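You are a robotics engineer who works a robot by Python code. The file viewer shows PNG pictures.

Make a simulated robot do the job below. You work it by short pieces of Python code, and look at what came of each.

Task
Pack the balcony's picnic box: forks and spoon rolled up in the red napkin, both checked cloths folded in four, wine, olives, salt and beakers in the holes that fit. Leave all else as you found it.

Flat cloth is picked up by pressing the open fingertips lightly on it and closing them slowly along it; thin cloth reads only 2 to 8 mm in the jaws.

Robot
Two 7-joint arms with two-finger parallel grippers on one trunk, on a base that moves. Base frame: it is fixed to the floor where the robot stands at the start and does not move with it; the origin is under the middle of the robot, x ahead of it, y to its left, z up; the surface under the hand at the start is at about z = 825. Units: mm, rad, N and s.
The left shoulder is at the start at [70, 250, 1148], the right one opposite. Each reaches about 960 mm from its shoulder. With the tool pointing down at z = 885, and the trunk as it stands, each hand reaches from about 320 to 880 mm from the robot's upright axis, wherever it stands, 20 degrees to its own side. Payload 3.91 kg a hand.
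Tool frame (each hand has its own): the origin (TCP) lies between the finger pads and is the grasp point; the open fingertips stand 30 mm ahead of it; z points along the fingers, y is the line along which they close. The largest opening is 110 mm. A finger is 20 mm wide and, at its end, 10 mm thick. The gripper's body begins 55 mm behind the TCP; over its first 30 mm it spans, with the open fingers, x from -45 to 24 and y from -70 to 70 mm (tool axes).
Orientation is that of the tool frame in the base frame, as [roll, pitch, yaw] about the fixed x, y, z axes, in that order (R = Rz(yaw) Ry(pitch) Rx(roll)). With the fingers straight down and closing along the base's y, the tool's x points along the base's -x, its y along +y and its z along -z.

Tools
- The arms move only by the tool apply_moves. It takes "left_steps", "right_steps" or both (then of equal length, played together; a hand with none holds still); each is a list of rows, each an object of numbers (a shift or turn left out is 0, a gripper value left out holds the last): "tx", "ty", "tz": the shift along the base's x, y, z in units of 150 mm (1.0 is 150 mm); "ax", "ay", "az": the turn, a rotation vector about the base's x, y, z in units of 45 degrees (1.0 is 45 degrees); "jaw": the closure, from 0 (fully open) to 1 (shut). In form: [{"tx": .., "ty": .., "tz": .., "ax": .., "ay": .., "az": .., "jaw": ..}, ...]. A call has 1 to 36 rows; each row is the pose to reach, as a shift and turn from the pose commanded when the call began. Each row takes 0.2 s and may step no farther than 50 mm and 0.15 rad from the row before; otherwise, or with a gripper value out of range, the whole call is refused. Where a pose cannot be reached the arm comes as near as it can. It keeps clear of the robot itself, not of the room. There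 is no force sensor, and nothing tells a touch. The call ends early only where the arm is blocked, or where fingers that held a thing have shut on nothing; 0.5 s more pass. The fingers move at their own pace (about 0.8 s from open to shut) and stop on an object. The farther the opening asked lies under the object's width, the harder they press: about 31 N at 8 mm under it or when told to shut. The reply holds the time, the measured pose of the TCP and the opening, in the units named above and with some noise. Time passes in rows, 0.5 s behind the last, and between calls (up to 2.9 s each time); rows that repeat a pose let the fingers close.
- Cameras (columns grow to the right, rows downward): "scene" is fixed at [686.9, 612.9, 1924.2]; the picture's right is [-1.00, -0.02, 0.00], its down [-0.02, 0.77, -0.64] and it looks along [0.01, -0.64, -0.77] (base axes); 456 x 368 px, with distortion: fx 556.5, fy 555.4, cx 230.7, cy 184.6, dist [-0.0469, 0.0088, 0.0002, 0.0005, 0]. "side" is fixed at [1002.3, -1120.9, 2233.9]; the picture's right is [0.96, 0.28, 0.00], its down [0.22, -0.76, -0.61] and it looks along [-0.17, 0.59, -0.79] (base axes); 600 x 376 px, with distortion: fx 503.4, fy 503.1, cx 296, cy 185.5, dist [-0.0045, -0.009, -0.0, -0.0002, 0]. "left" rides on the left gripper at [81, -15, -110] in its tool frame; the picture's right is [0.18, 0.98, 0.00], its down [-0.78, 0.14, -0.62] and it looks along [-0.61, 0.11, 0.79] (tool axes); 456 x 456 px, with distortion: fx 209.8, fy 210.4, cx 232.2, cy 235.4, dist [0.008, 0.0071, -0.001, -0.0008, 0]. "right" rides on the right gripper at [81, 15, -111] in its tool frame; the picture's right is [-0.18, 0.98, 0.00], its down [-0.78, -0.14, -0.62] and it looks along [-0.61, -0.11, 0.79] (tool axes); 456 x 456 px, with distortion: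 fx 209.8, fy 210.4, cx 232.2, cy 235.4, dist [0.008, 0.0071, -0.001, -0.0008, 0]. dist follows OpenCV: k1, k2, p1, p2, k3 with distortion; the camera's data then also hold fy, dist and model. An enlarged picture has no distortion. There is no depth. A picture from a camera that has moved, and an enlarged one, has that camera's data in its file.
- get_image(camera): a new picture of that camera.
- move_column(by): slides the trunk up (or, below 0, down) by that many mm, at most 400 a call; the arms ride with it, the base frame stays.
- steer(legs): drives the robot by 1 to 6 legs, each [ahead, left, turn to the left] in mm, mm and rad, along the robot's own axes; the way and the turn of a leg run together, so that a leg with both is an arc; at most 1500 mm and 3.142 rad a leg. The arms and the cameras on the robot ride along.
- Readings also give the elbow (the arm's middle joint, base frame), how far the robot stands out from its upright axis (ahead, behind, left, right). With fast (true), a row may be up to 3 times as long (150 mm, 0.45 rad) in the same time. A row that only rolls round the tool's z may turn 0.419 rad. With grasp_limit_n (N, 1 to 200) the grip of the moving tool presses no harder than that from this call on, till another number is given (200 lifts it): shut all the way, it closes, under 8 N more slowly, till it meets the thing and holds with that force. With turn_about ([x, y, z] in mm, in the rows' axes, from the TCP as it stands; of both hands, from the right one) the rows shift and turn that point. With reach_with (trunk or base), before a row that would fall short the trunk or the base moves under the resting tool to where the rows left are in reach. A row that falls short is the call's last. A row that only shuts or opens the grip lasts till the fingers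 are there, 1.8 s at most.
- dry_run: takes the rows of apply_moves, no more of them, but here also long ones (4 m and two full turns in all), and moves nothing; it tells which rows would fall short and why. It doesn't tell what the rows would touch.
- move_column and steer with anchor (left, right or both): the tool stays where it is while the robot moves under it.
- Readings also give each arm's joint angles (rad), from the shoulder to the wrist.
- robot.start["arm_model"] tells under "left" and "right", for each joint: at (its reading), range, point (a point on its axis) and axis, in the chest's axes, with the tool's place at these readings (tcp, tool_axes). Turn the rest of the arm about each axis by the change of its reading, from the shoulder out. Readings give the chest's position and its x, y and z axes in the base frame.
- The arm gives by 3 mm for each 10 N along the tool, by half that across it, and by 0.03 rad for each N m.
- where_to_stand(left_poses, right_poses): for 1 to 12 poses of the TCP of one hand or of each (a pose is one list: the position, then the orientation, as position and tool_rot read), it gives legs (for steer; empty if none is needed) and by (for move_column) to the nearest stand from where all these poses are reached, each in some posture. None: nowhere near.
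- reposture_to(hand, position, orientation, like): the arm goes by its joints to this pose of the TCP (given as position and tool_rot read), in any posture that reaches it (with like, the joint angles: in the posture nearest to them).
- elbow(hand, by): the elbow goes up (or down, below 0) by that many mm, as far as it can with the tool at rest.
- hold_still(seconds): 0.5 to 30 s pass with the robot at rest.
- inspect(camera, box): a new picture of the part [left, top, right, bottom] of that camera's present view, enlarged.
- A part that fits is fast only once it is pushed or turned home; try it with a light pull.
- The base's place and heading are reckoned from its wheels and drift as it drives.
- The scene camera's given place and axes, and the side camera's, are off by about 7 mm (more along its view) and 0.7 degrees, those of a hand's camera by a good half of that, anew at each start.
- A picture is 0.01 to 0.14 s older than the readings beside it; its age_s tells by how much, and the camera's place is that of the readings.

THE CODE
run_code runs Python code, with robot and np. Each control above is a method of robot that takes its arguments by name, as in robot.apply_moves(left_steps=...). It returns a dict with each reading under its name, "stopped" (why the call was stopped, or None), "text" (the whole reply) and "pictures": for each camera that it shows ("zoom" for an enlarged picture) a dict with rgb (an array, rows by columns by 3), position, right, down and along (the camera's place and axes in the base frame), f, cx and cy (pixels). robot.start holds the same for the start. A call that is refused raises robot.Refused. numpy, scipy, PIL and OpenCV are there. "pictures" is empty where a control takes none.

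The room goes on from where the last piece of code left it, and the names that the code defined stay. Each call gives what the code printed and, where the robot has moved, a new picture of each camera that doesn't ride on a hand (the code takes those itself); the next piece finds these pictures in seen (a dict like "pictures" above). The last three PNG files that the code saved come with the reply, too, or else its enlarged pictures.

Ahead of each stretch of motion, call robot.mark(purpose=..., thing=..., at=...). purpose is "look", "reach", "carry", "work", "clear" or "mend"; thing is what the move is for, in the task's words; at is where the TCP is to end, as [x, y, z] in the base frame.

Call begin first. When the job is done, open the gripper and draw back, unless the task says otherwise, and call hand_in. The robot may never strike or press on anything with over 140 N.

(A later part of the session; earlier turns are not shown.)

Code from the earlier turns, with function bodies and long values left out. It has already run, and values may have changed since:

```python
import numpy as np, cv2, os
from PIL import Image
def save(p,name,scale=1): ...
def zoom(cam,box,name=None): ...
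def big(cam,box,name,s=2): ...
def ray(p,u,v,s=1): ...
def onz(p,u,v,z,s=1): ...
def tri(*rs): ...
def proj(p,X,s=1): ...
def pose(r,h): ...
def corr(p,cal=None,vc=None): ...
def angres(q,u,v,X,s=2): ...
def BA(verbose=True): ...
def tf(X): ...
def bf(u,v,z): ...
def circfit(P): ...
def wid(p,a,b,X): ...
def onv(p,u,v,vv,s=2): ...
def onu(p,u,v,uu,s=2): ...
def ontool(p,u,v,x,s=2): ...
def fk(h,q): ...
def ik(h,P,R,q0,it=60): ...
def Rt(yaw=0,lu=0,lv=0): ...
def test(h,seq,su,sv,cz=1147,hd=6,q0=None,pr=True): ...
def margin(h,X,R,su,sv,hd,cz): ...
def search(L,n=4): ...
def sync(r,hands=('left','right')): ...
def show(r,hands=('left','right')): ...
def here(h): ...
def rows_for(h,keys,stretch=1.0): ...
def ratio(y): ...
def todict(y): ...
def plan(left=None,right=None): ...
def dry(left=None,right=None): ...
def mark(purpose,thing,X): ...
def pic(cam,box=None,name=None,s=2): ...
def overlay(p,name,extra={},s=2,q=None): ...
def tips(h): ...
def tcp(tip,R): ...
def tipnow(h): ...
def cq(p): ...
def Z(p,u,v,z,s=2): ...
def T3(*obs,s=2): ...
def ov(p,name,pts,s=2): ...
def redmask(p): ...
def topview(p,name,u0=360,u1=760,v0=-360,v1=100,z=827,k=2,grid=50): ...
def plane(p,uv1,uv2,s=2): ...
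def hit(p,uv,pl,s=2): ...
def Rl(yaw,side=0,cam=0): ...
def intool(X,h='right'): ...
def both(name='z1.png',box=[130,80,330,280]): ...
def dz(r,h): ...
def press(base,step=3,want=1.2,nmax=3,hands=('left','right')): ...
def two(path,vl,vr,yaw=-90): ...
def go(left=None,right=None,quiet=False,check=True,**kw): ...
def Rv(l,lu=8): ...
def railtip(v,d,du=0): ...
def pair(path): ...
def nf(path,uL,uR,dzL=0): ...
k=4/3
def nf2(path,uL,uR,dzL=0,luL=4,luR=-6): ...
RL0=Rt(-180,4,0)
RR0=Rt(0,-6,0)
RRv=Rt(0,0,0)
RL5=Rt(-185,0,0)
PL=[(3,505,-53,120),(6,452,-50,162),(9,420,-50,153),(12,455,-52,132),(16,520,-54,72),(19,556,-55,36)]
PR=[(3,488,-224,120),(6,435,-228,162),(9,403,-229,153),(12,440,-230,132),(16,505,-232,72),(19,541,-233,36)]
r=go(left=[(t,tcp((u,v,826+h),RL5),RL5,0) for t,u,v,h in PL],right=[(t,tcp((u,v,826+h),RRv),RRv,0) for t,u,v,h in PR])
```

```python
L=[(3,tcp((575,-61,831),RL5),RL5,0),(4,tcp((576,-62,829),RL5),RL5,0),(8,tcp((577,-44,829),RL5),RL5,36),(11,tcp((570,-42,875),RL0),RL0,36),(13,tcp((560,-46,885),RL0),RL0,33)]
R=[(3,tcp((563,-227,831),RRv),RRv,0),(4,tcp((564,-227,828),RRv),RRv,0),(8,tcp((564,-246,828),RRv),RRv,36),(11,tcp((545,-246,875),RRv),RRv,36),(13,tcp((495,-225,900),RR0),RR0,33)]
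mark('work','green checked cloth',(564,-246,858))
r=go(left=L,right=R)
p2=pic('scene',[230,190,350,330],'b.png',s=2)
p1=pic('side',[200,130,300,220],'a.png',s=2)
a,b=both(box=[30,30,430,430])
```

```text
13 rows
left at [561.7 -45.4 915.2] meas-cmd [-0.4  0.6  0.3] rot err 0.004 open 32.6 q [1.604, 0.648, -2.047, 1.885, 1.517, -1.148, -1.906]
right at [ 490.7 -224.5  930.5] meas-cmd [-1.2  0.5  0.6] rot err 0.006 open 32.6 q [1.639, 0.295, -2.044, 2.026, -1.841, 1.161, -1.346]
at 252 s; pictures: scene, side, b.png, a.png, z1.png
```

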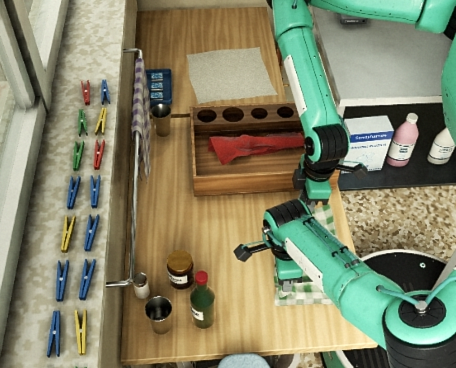

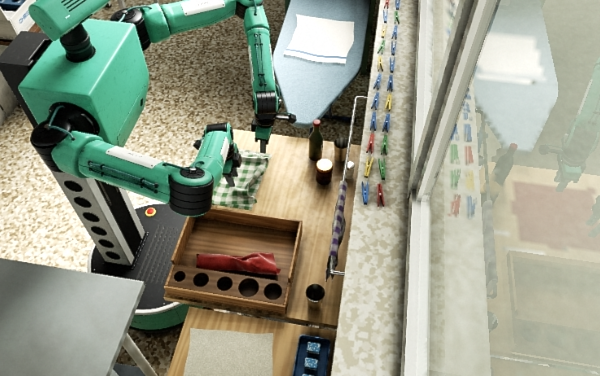

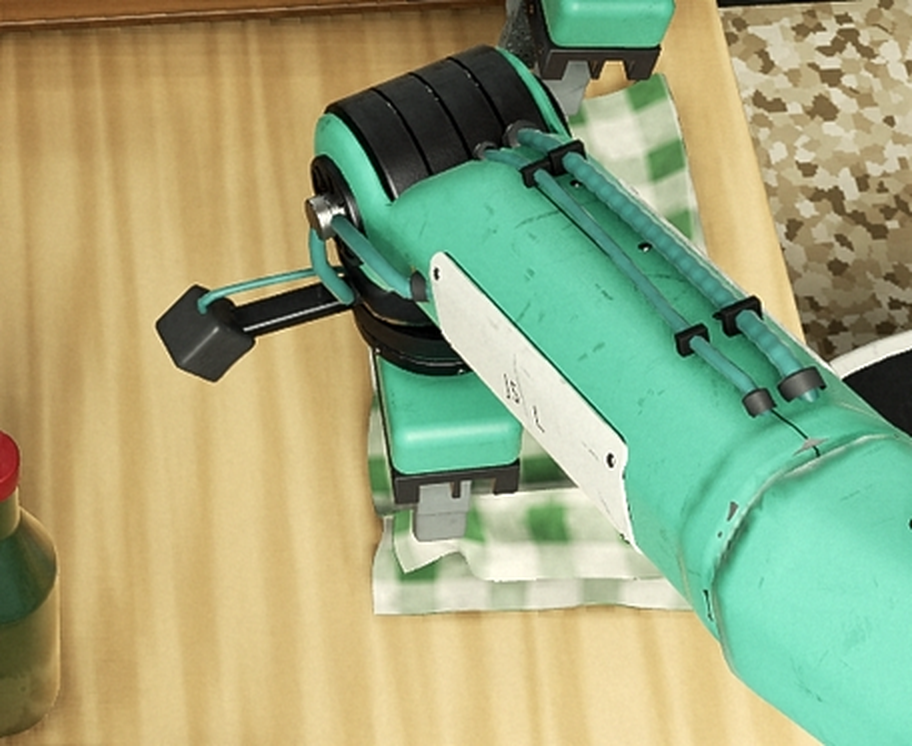

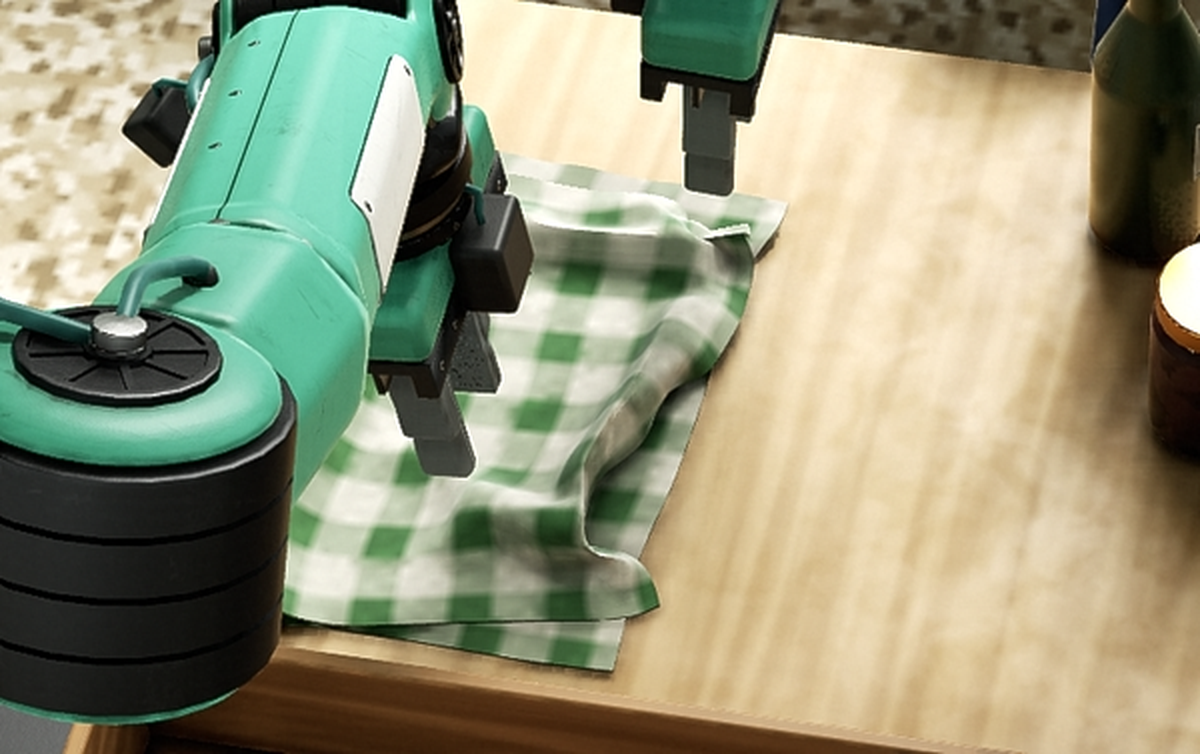

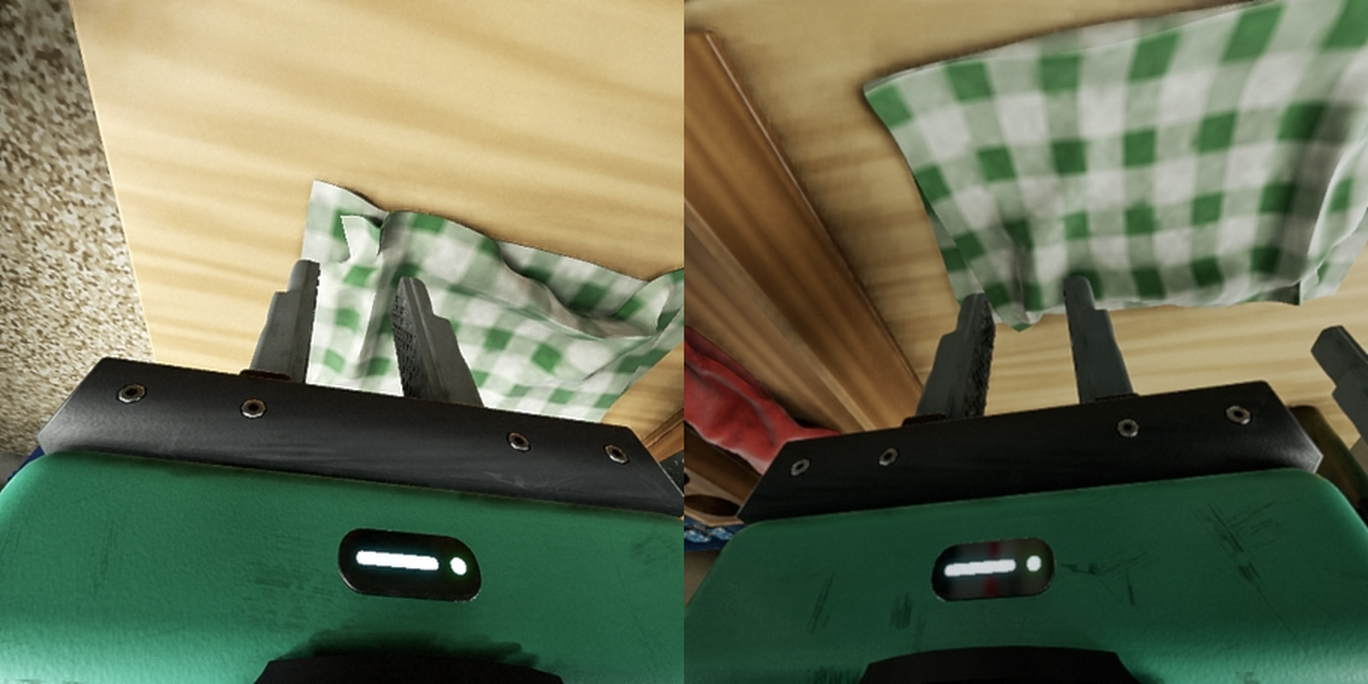

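```python
pl=pic('left',[190,110,290,240],'a.png',s=1.5)
p3=pic('scene',[268,275,328,320],'b.png',s=1.5)
i3=topview(p2,None,390,640,-300,40,829,2,25); i4=topview(p1,None,390,640,-300,40,829,2,25)
Image.fromarray(np.concatenate([i3,i4],1)).save('c.png')
print('TL',T3((p2,406,573),(a,341*k,216*k),(p1,749,226)))
print('BL',T3((p2,374,613),(a,314*k,180*k),(p1,789,202)))
print('TR',T3((p1,659,606),(b,(1018-684)*k,331*k)))
print('BR',Z(p1,612,671,827))
print('wave',T3((p1,585,480),(a,620*k,335*k)))
```

```text
TL (array([567.1, -36. , 826.7]), [1.8, 1.6, 0.8])
BL (array([582.4, -19.3, 826.5]), [1.1, 1.3, 0.4])
TR (array([ 572.9, -245.5,  826.1]), [0.5, 0.5])
BR [ 561.5 -280.7  827. ]
wave (array([ 536.3, -206.1,  852. ]), [1.6, 1.6])
at 252 s; pictures: a.png, b.png, c.png
```

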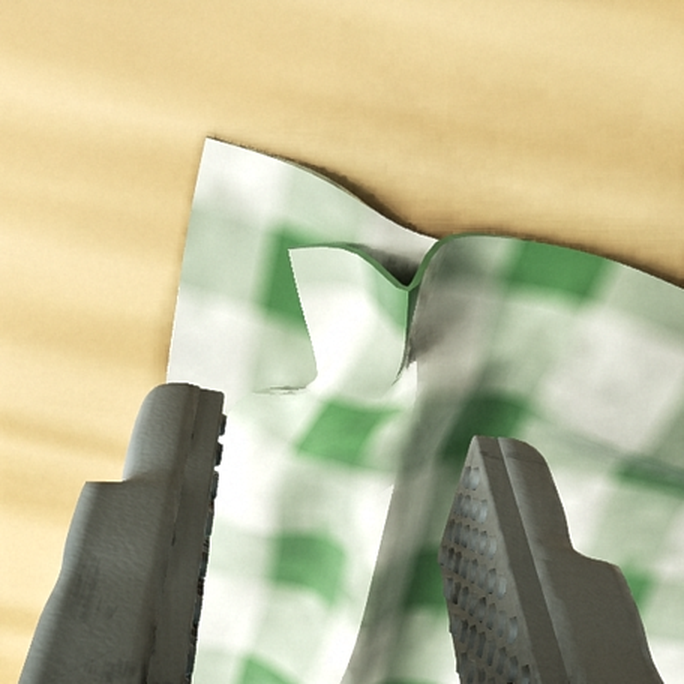

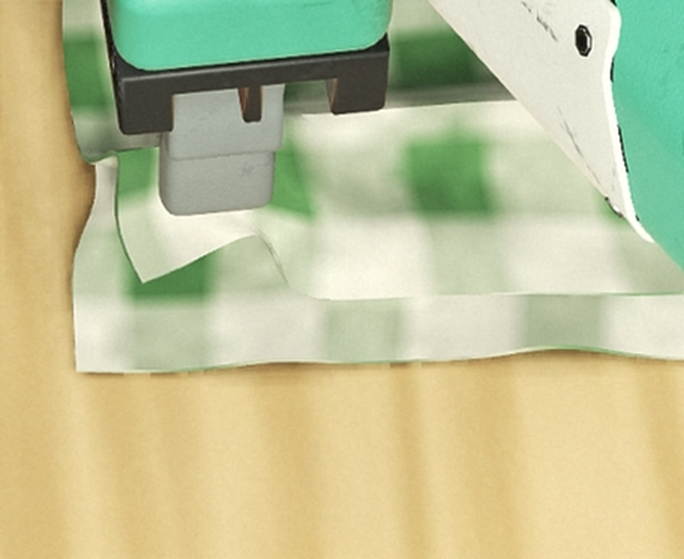

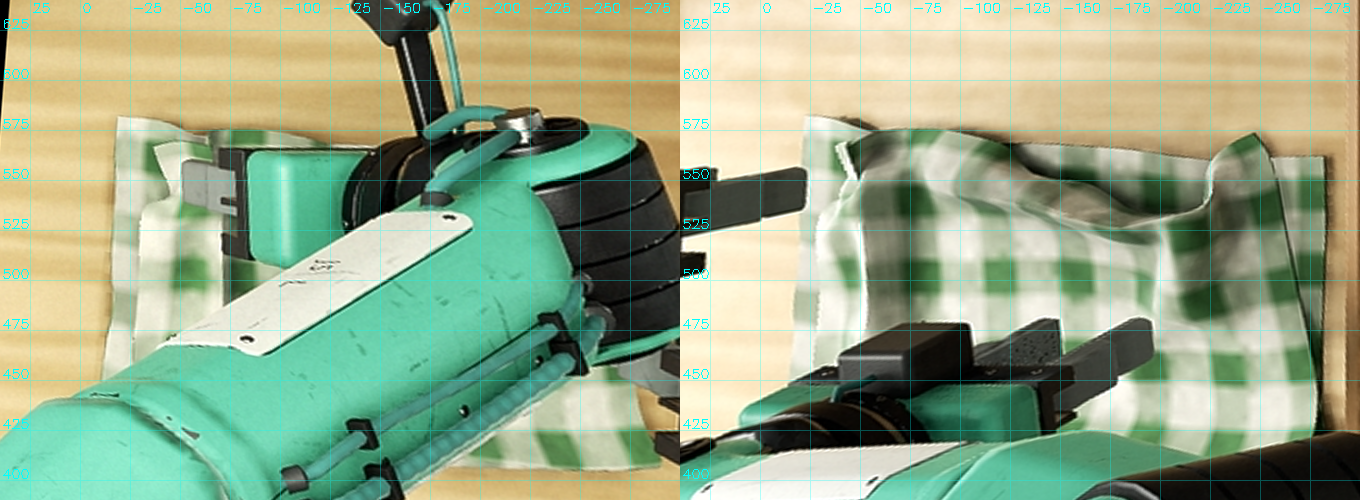

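```python
mark('work','green checked cloth',(575,-275,854))
L=[(4,tcp((540,-65,850),RL0),RL0,33),(7,tcp((539,-65,830),RL0),RL0,33),(8,tcp((539,-65,824.5),RL0),RL0,33)]
R=[(4,tcp((568,-240,868),RRv),RRv,6),(7,tcp((579,-240,832),RRv),RRv,0),(8,tcp((579,-240,823.5),RRv),RRv,0)]
r=go(left=L,right=R)
r=go(right=[(6,tcp((575,-276,823.5),RRv),RRv,0)])
p2=pic('scene',[230,190,350,330],'b.png',s=2)
p1=pic('side',[200,130,300,220],'a.png',s=2)
a,b=both(box=[30,30,430,430])
```

```text
8 rows
left at [540.5 -64.4 857.4] meas-cmd [-0.6  0.6  3. ] rot err 0.002 open 32.6 q [1.506, 0.581, -2.091, 1.859, 1.408, -1.075, -1.815]
right at [ 577.5 -239.7  854.8] meas-cmd [-1.5  0.3  1.3] rot err 0.006 open 0.0 q [1.497, 0.29, -2.056, 1.656, -1.703, 1.079, -1.728]
6 rows
right at [ 573.  -275.1  854.7] meas-cmd [-2.   0.9  1.2] rot err 0.004 open 0.0 q [1.524, 0.368, -2.091, 1.721, -1.714, 1.051, -1.744]
at 255 s; pictures: scene, side, b.png, a.png, z1.png
```

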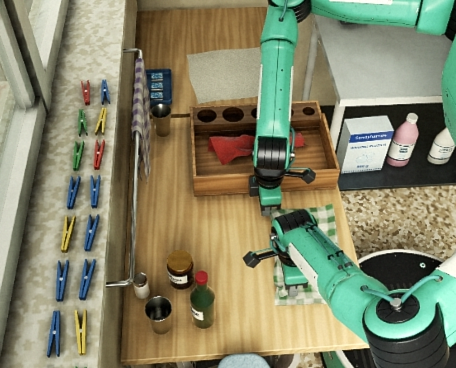

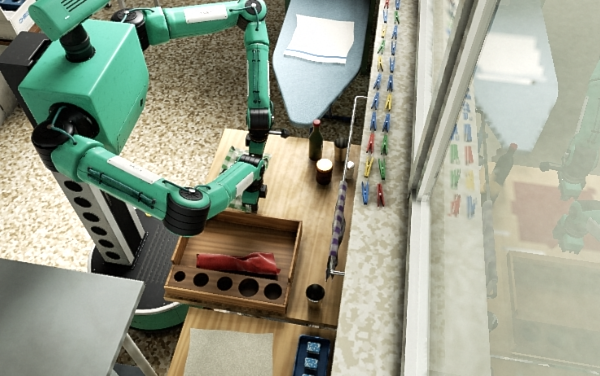

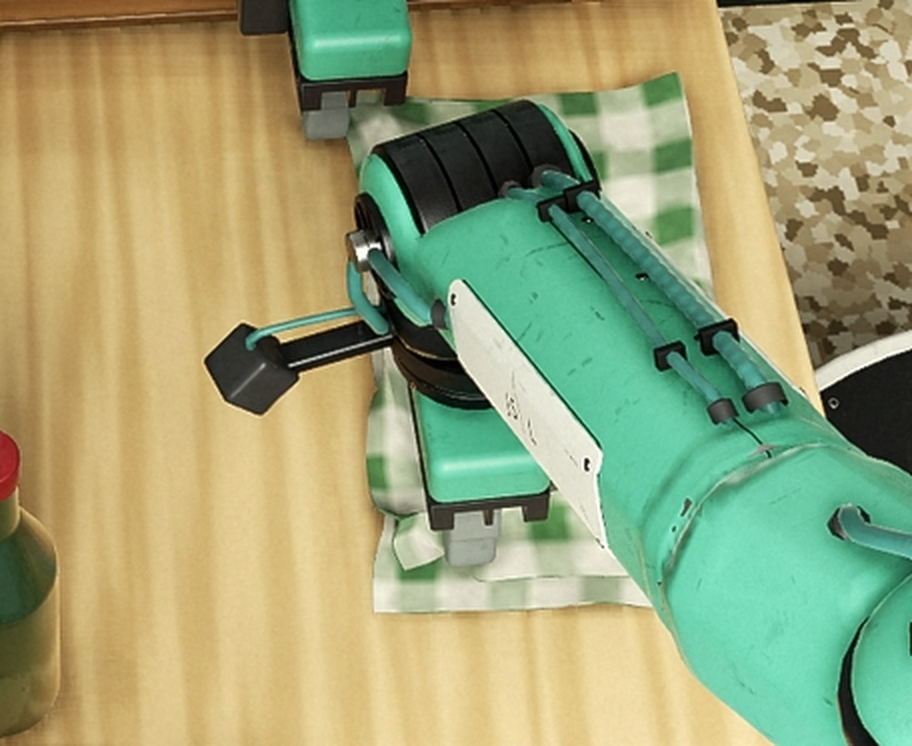

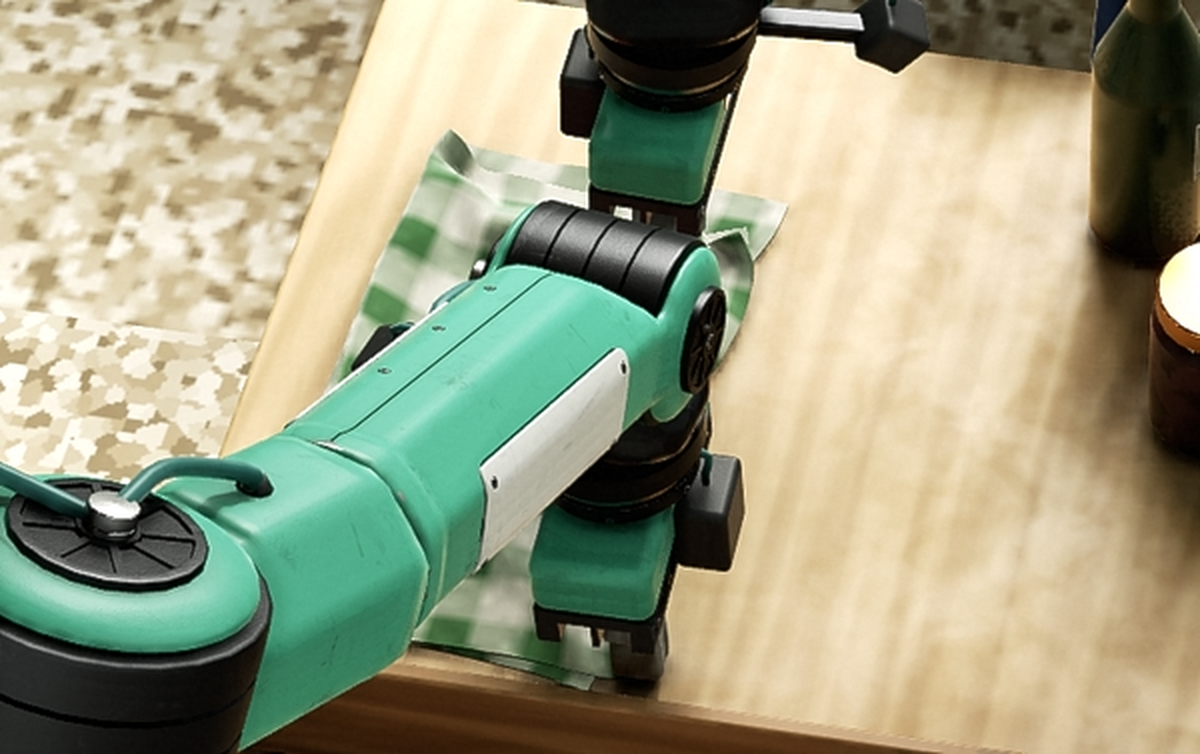

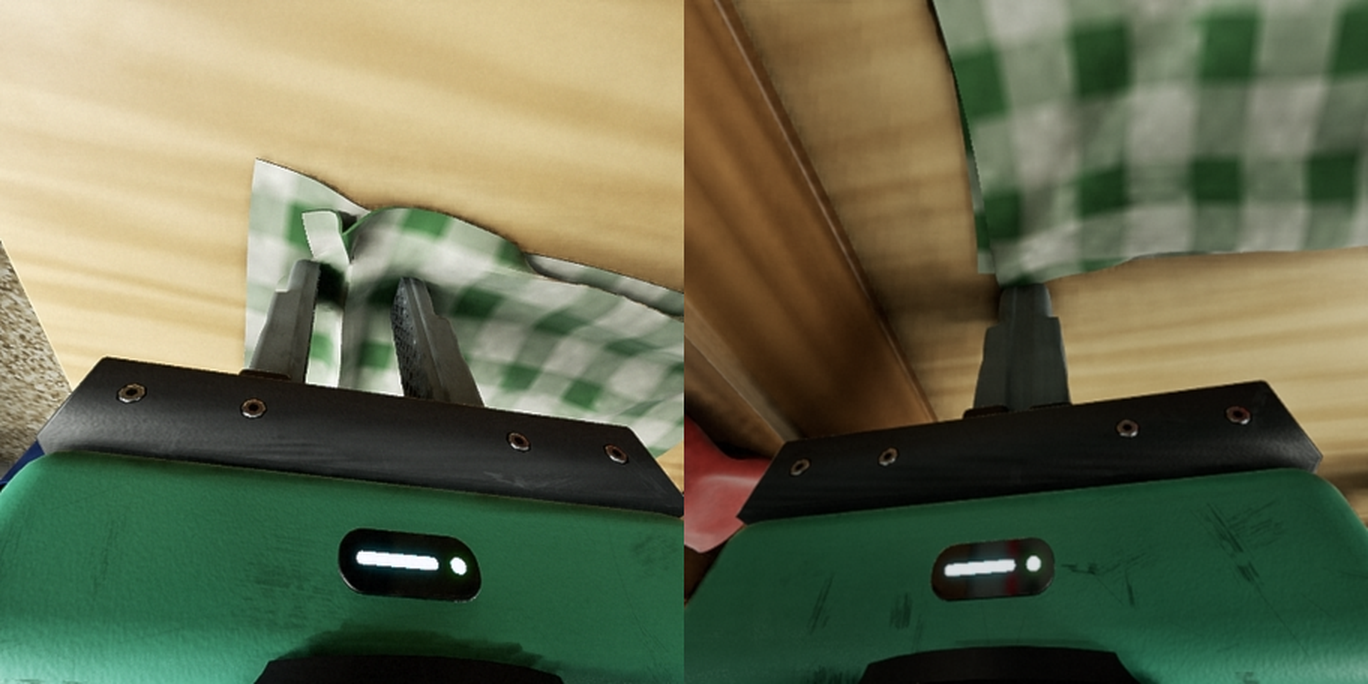

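```python
print('fold left',Z(p1,450,130,842),Z(p1,450,130,835),Z(p1,420,185,834),Z(p1,375,270,834),'right',Z(p2,678,73,834),Z(p2,705,230,834))
print('TR',Z(b,(1047-684)*k,283*k,827),'BR',Z(b,(977-684)*k,273*k,827),Z(p1,590,690,827))
RR8=Rt(0,-9,0)
mark('reach','green checked cloth',(441,-65,880))
R=[(2,tcp((570,-272,852),RRv),RRv,4),(6,tcp((478,-215,880),RR0),RR0,33),(11,tcp((447,-75,862),RR8),RR8,33),(13,tcp((446,-65,848),RR8),RR8,33)]
r=go(right=R)
p2=pic('scene',[230,190,350,330],'b.png',s=2)
a,b=both(box=[30,30,430,430])
pr=pic('right'); topview(pr,'a.png',380,520,-160,20,831,5,20);
```

```text
fold left [428.6 -16.8 842. ] [426.3 -10.8 835. ] [421. -44. 834.] [414.  -95.2 834. ] right [ 401.  -285.9  834. ] [ 406.7 -195.6  834. ]
TR [ 563.1 -265.2  827. ] BR [ 553.4 -293.1  827. ] [ 554.8 -291.3  827. ]
13 rows
right at [439.9 -63.8 877.8] meas-cmd [-1.4  1.2  0.1] rot err 0.006 open 33.3 q [1.475, -0.133, -2.014, 1.745, -1.909, 1.232, -1.152]
at 258 s; pictures: scene, side, b.png, z1.png, a.png
```

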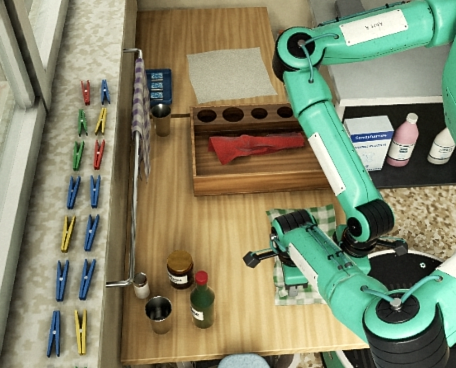

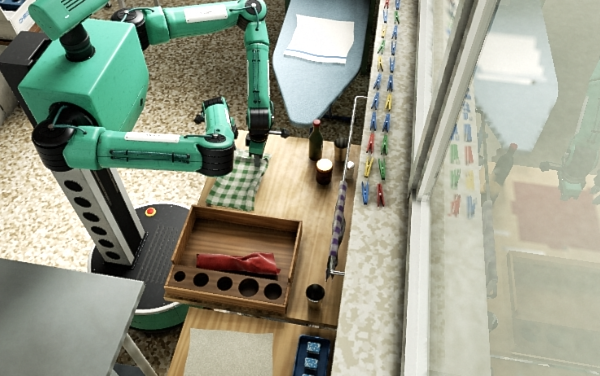

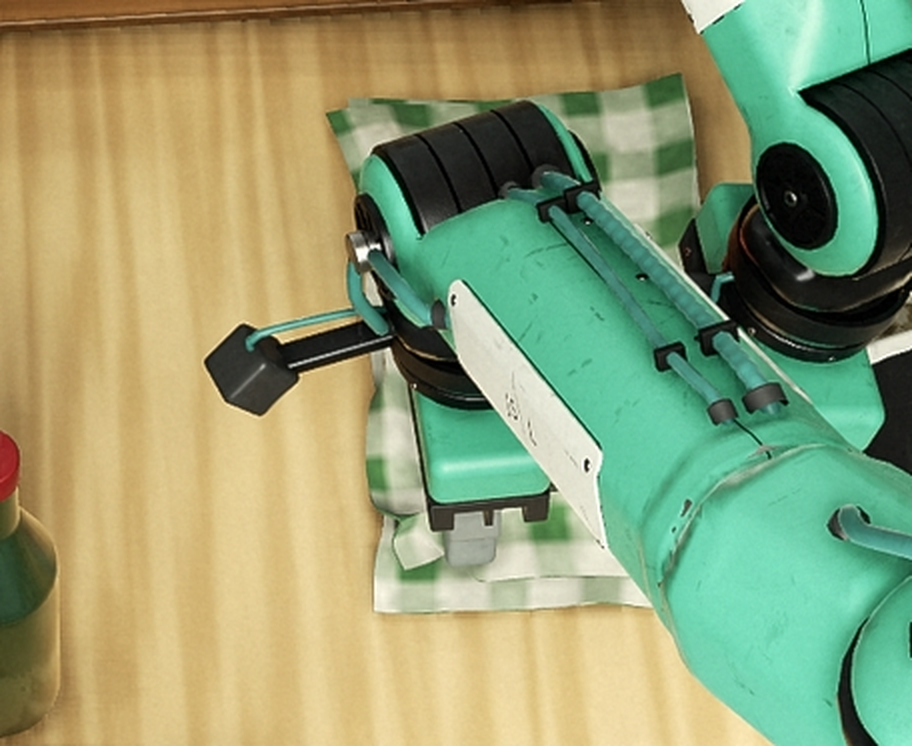

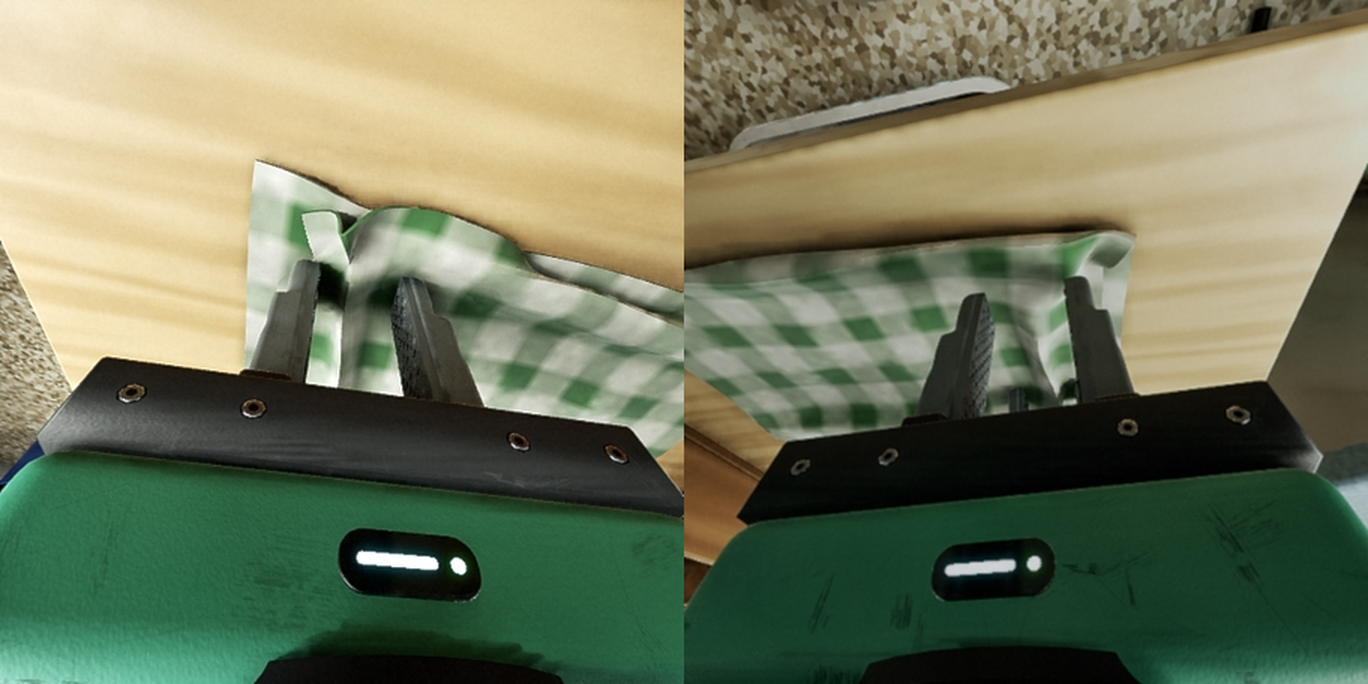

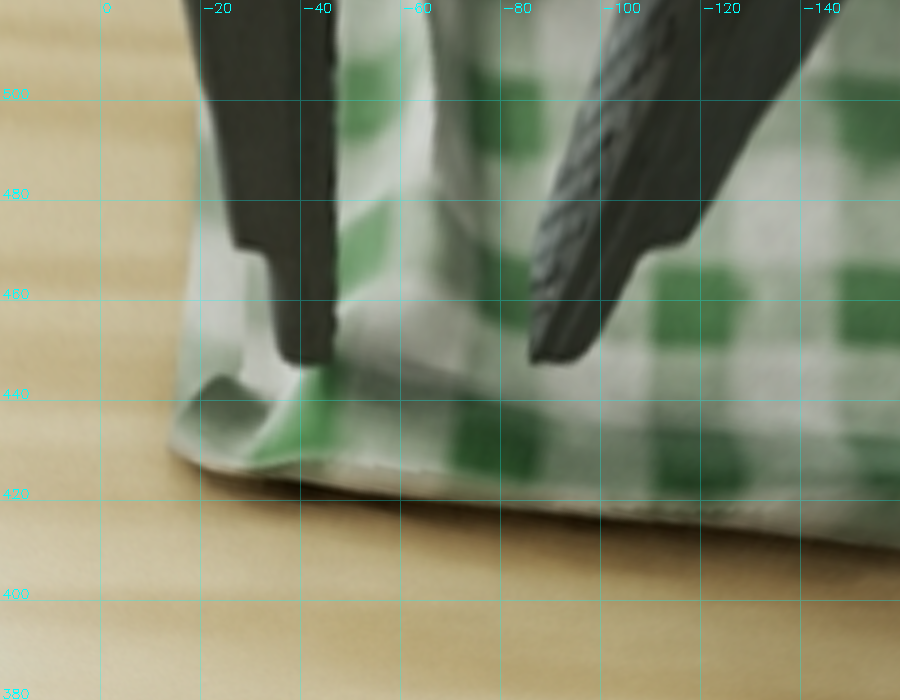

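```python
mark('reach','green checked cloth',(445,-65,854))
r=go(right=[(2,tcp((450,-65,832),RR8),RR8,33),(4,tcp((450,-65,824),RR8),RR8,33)])
print('dz',dz(r,'left'),dz(r,'right'))
r=go(left=[(7,None,None,0),(8,None,None,0)],right=[(7,None,None,0),(8,None,None,0)])
mark('work','green checked cloth',(445,-80,905))
r=go(left=[(4,tcp((539,-78,875),RL0),RL0,0)],right=[(4,tcp((450,-78,875),RR8),RR8,0)])
p2=pic('scene',[230,190,350,330],'b.png',s=2)
p1=pic('side',[200,130,300,220],'a.png',s=2)
a,b=both(box=[80,60,380,360])
```

```text
4 rows
right at [443.9 -63.7 855.3] meas-cmd [-1.4  1.3  1.6] rot err 0.003 open 33.0 q [1.44, -0.138, -2.044, 1.707, -1.939, 1.204, -1.161]
dz 3.119151194660162 1.6400400962793356
8 rows
left at [540.3 -64.1 857.3] meas-cmd [-0.8  0.9  2.9] rot err 0.005 open 5.8 q [1.506, 0.579, -2.091, 1.861, 1.408, -1.077, -1.815]
right at [443.9 -64.1 855.2] meas-cmd [-1.4  0.9  1.5] rot err 0.005 open 0.0 q [1.44, -0.136, -2.046, 1.71, -1.946, 1.203, -1.157]
4 rows
left at [540.4 -76.4 905.4] meas-cmd [-0.7  1.6  0.5] rot err 0.002 open 2.2 q [1.587, 0.581, -2.056, 1.918, 1.48, -1.134, -1.796]
right at [443.5 -76.7 905.1] meas-cmd [-1.8  1.3  0.4] rot err 0.003 open 0.0 q [1.524, -0.089, -1.981, 1.81, -1.883, 1.25, -1.15]
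at 272 s; pictures: scene, side, b.png, a.png, z1.png
```

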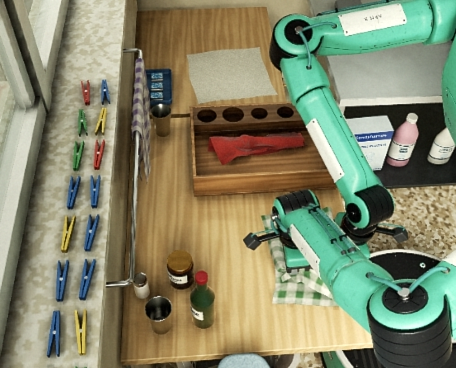

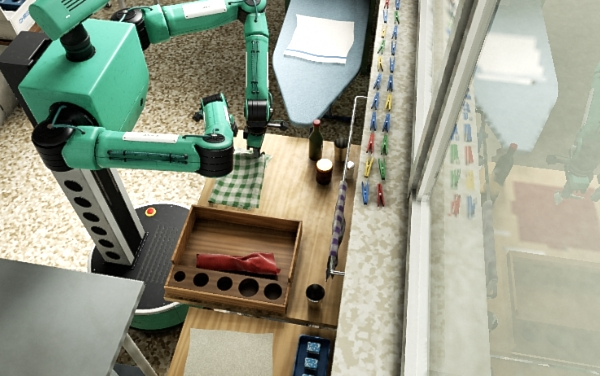

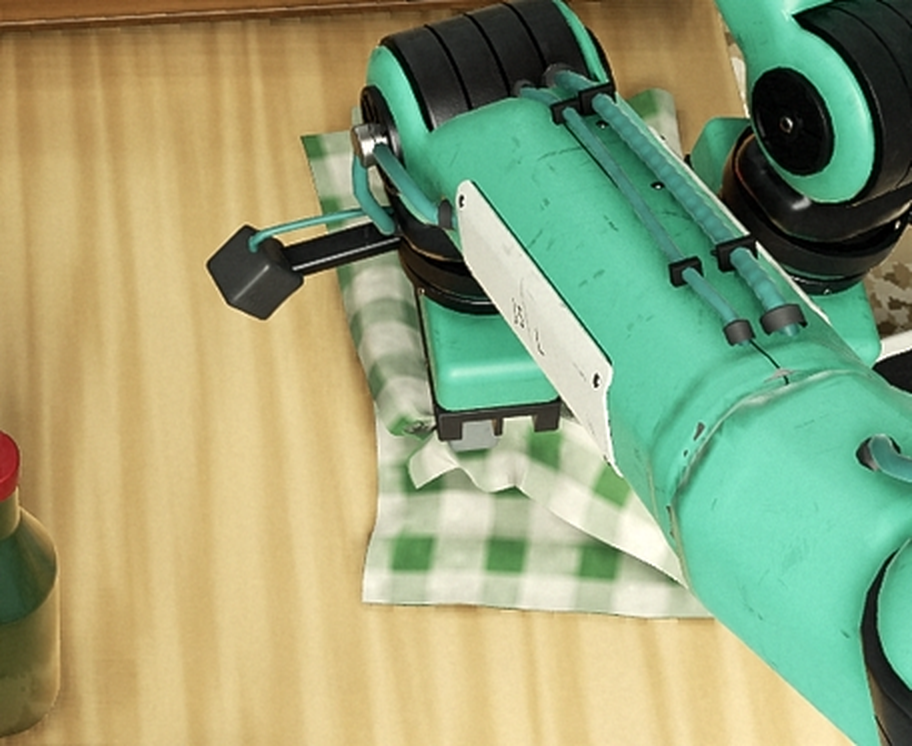

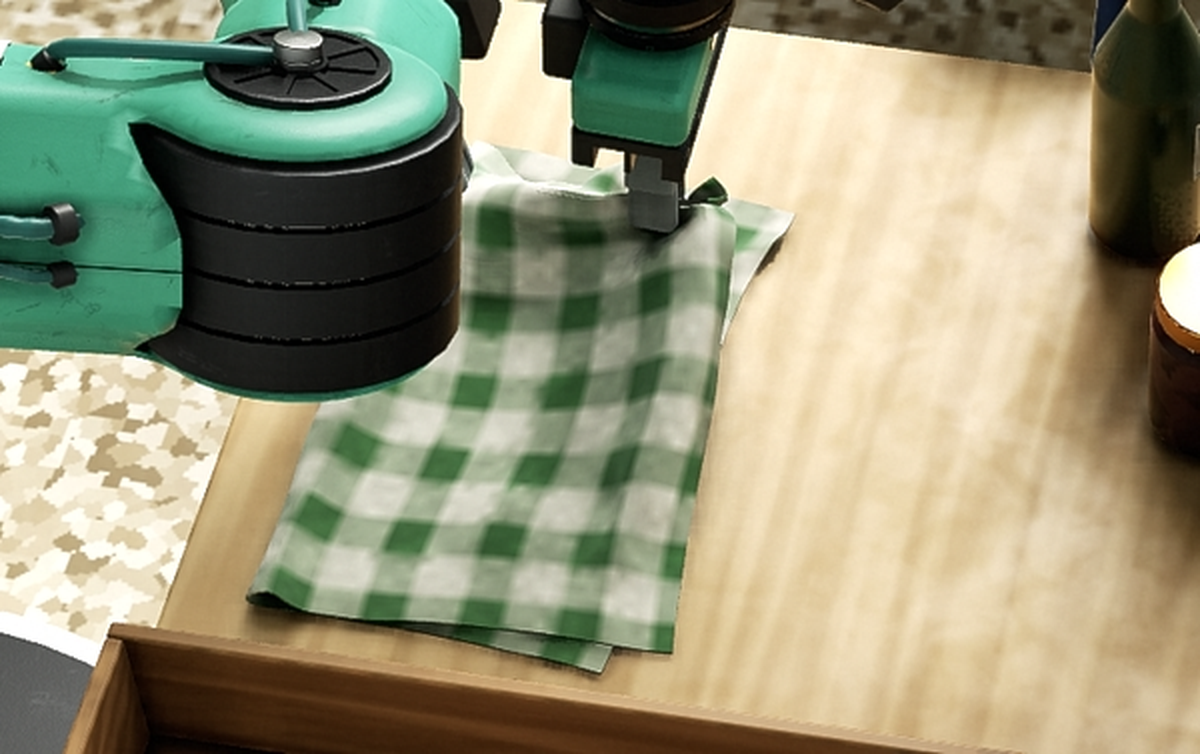

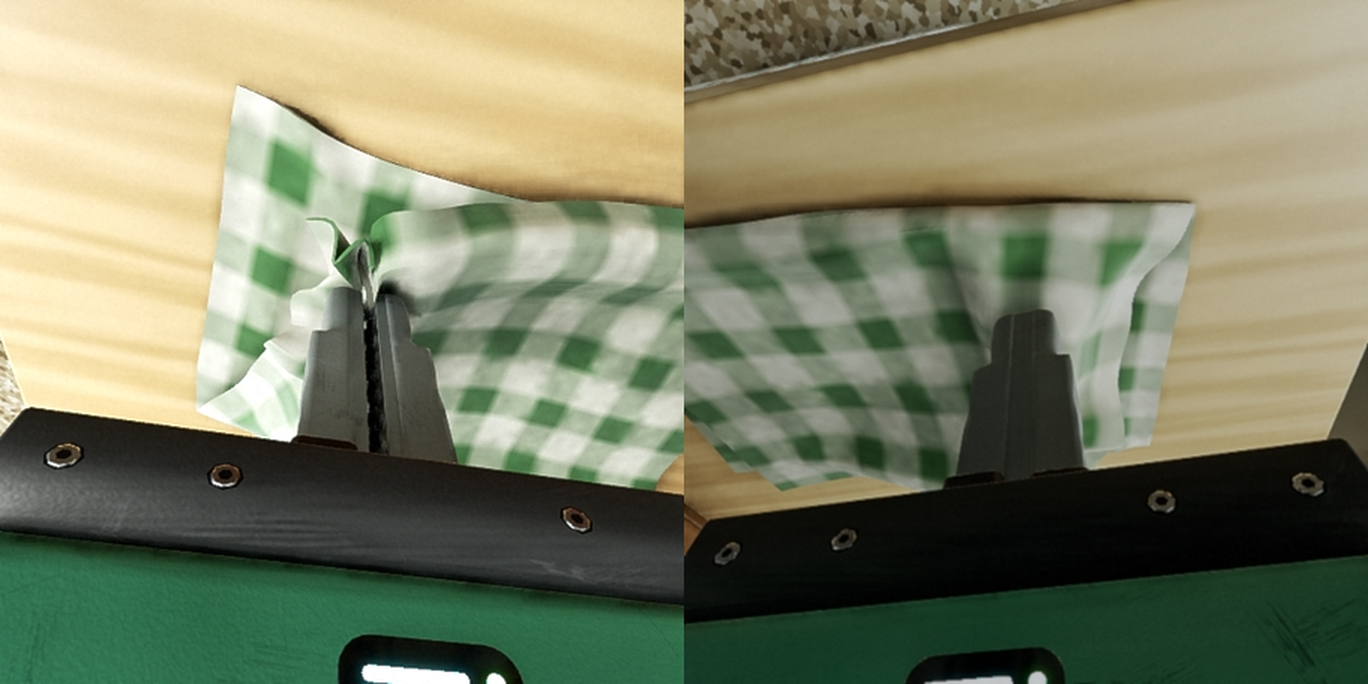

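```python
print('TR',T3((p1,672,654),(p2,301,137)),'BR',Z(p1,600,672,827),'BL',T3((p1,796,214),(p2,362,602)))
mark('mend','green checked cloth',(573,-276,854))
L=[(5,tcp((537,-88,836),RL0),RL0,0),(7,tcp((537,-87,825),RL0),RL0,0),(13,tcp((537,-87,825),RL0),RL0,0)]
R=[(2,tcp((450,-110,885),RR8),RR8,0),(6,tcp((490,-225,885),RR0),RR0,0),(10,tcp((580,-259,848),RRv),RRv,0),(12,tcp((587,-260,829),RRv),RRv,0),(13,tcp((587,-260,823.5),RRv),RRv,0)]
r=go(left=L,right=R)
r=go(left=[(7,tcp((537,-64,825.5),RL0),RL0,46)],right=[(5,tcp((573,-276,823.5),RRv),RRv,0),(7,tcp((573,-276,823.5),RRv),RRv,0)])
p2=pic('scene',[230,190,350,330],'b.png',s=2)
p1=pic('side',[200,130,300,220],'a.png',s=2)
a,b=both(box=[30,30,430,430])
```

```text
TR (array([ 583.2, -267.4,  825.7]), [0.3, 0.3]) BR [ 556.8 -282.   827. ] BL (array([586.3, -25.8, 826.1]), [0.4, 0.4])
13 rows
left at [538.2 -87.3 858.1] meas-cmd [-0.9 -0.3  3.2] rot err 0.003 open 2.2 q [1.496, 0.531, -2.077, 1.848, 1.408, -1.084, -1.777]
right at [ 585.6 -259.6  854.6] meas-cmd [-1.4  0.4  1.1] rot err 0.004 open 0.0 q [1.503, 0.33, -2.063, 1.658, -1.698, 1.068, -1.77]
7 rows
left at [538.3 -64.6 857.2] meas-cmd [-0.7 -0.6  1.8] rot err 0.005 open 45.8 q [1.501, 0.586, -2.087, 1.869, 1.4, -1.077, -1.815]
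right at [ 571.5 -275.9  854.3] meas-cmd [-1.5  0.1  0.8] rot err 0.002 open 0.0 q [1.52, 0.368, -2.091, 1.723, -1.721, 1.049, -1.74]
at 277 s; pictures: scene, side, b.png, a.png, z1.png
```

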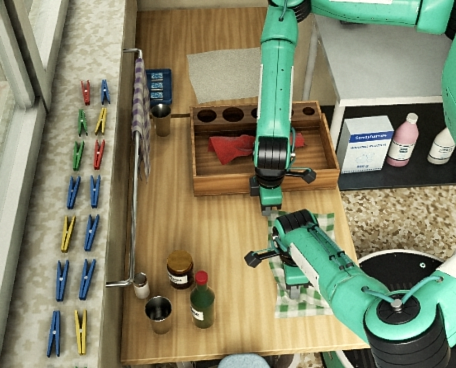

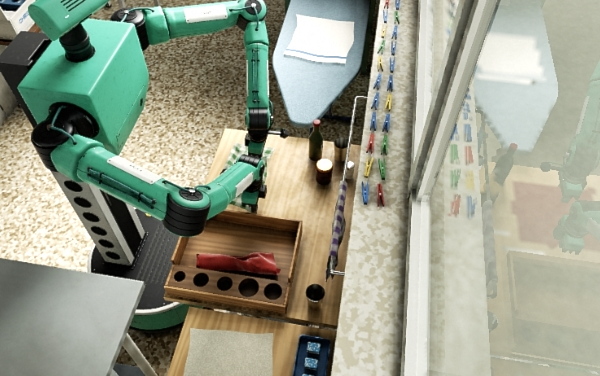

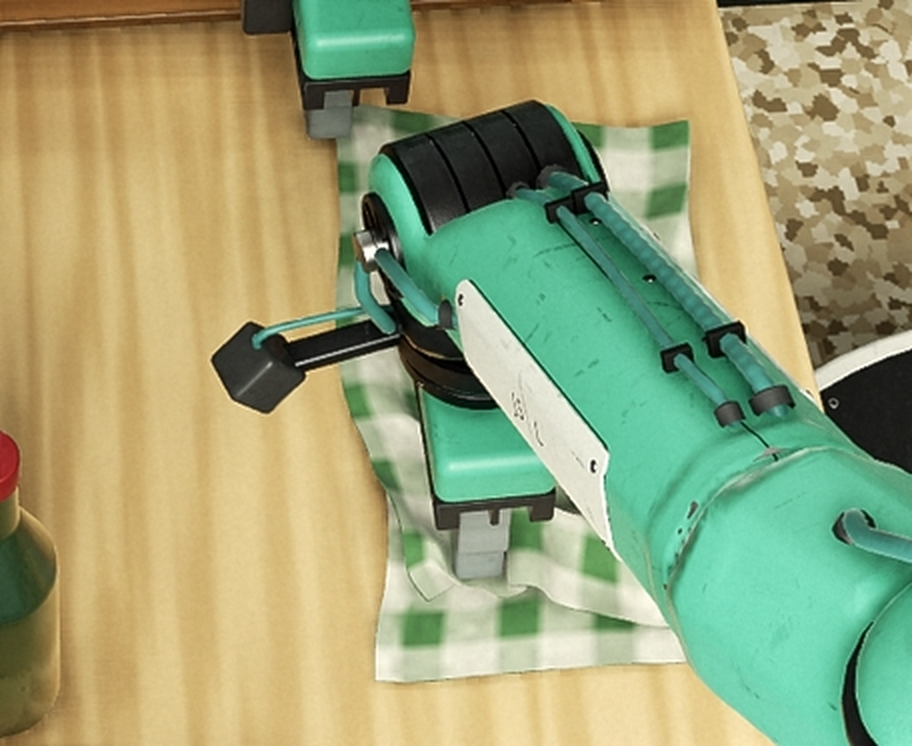

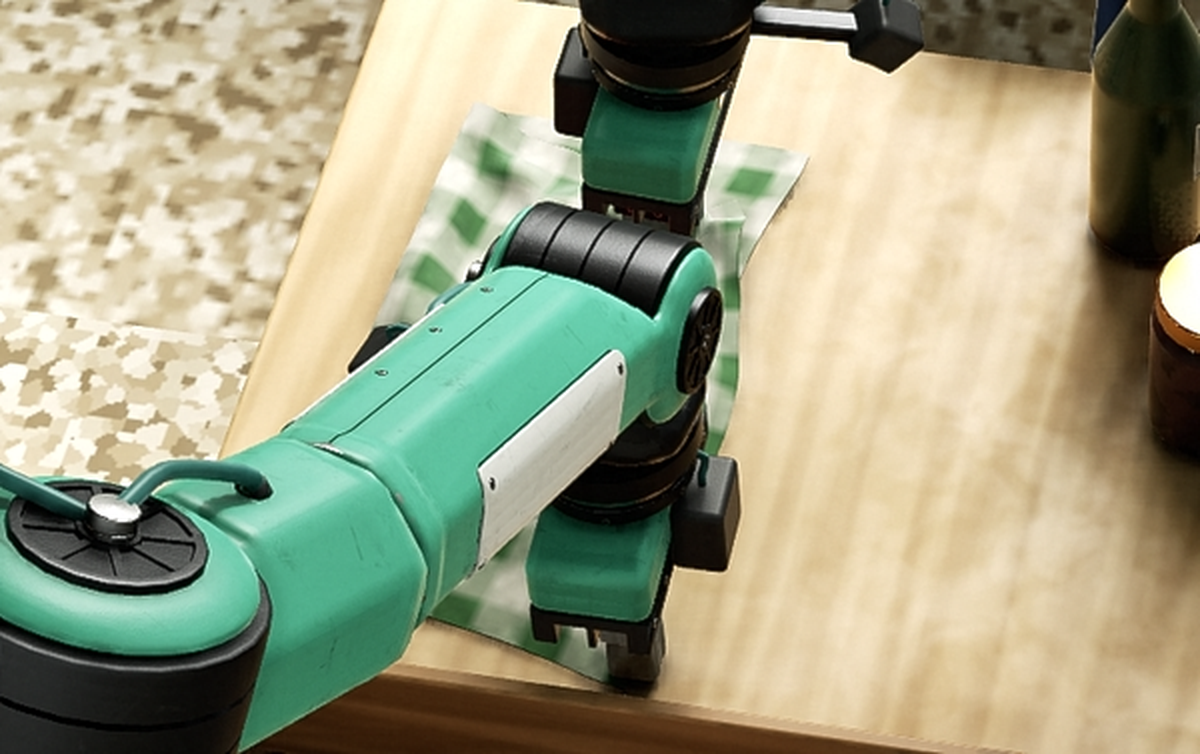

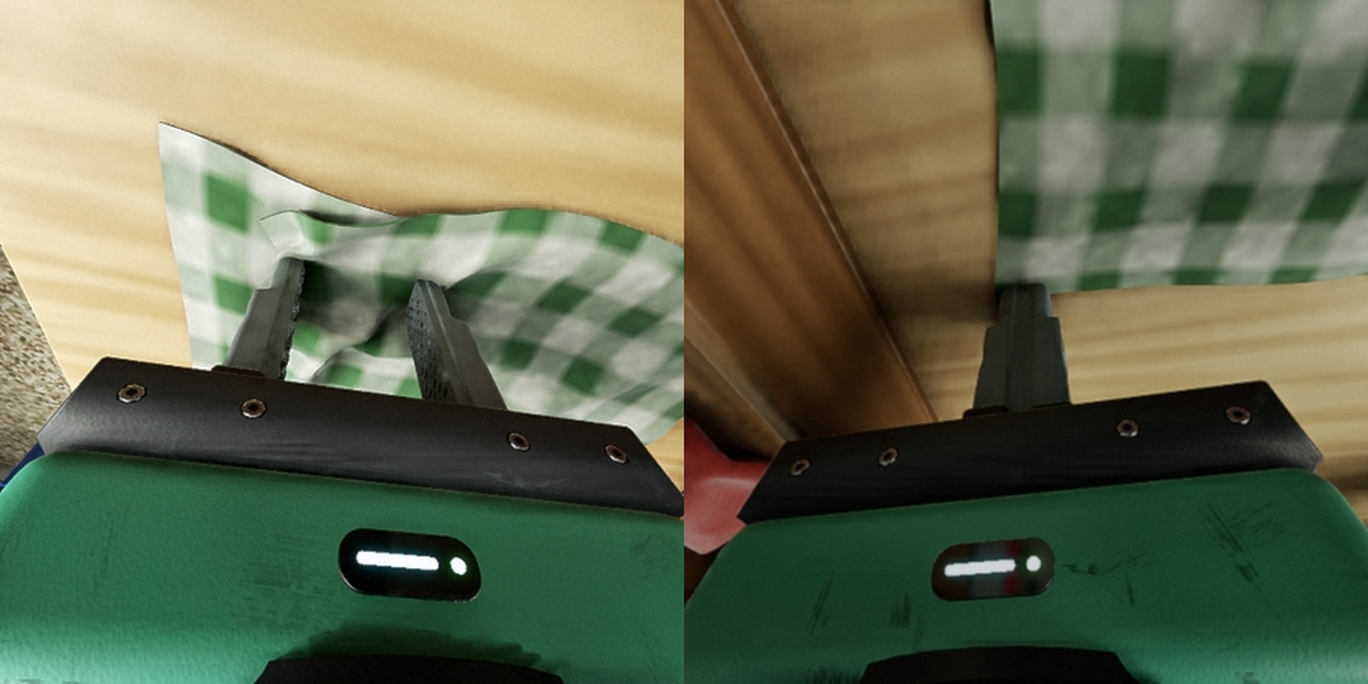

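```python
pl=pic('left'); pr=pic('right')
i1=topview(pl,None,390,640,-300,40,828,2,25); i2=topview(pr,None,390,640,-300,40,828,2,25); i3=topview(p2,None,390,640,-300,40,828,2,25); i4=topview(p1,None,390,640,-300,40,828,2,25)
Image.fromarray(np.concatenate([np.concatenate([i1,i2],1),np.concatenate([i3,i4],1)],0)).save('a.png')
p3=pic('side',[225,180,275,220],'b.png',s=1.5)
```

```text
at 277 s; pictures: a.png, b.png
```

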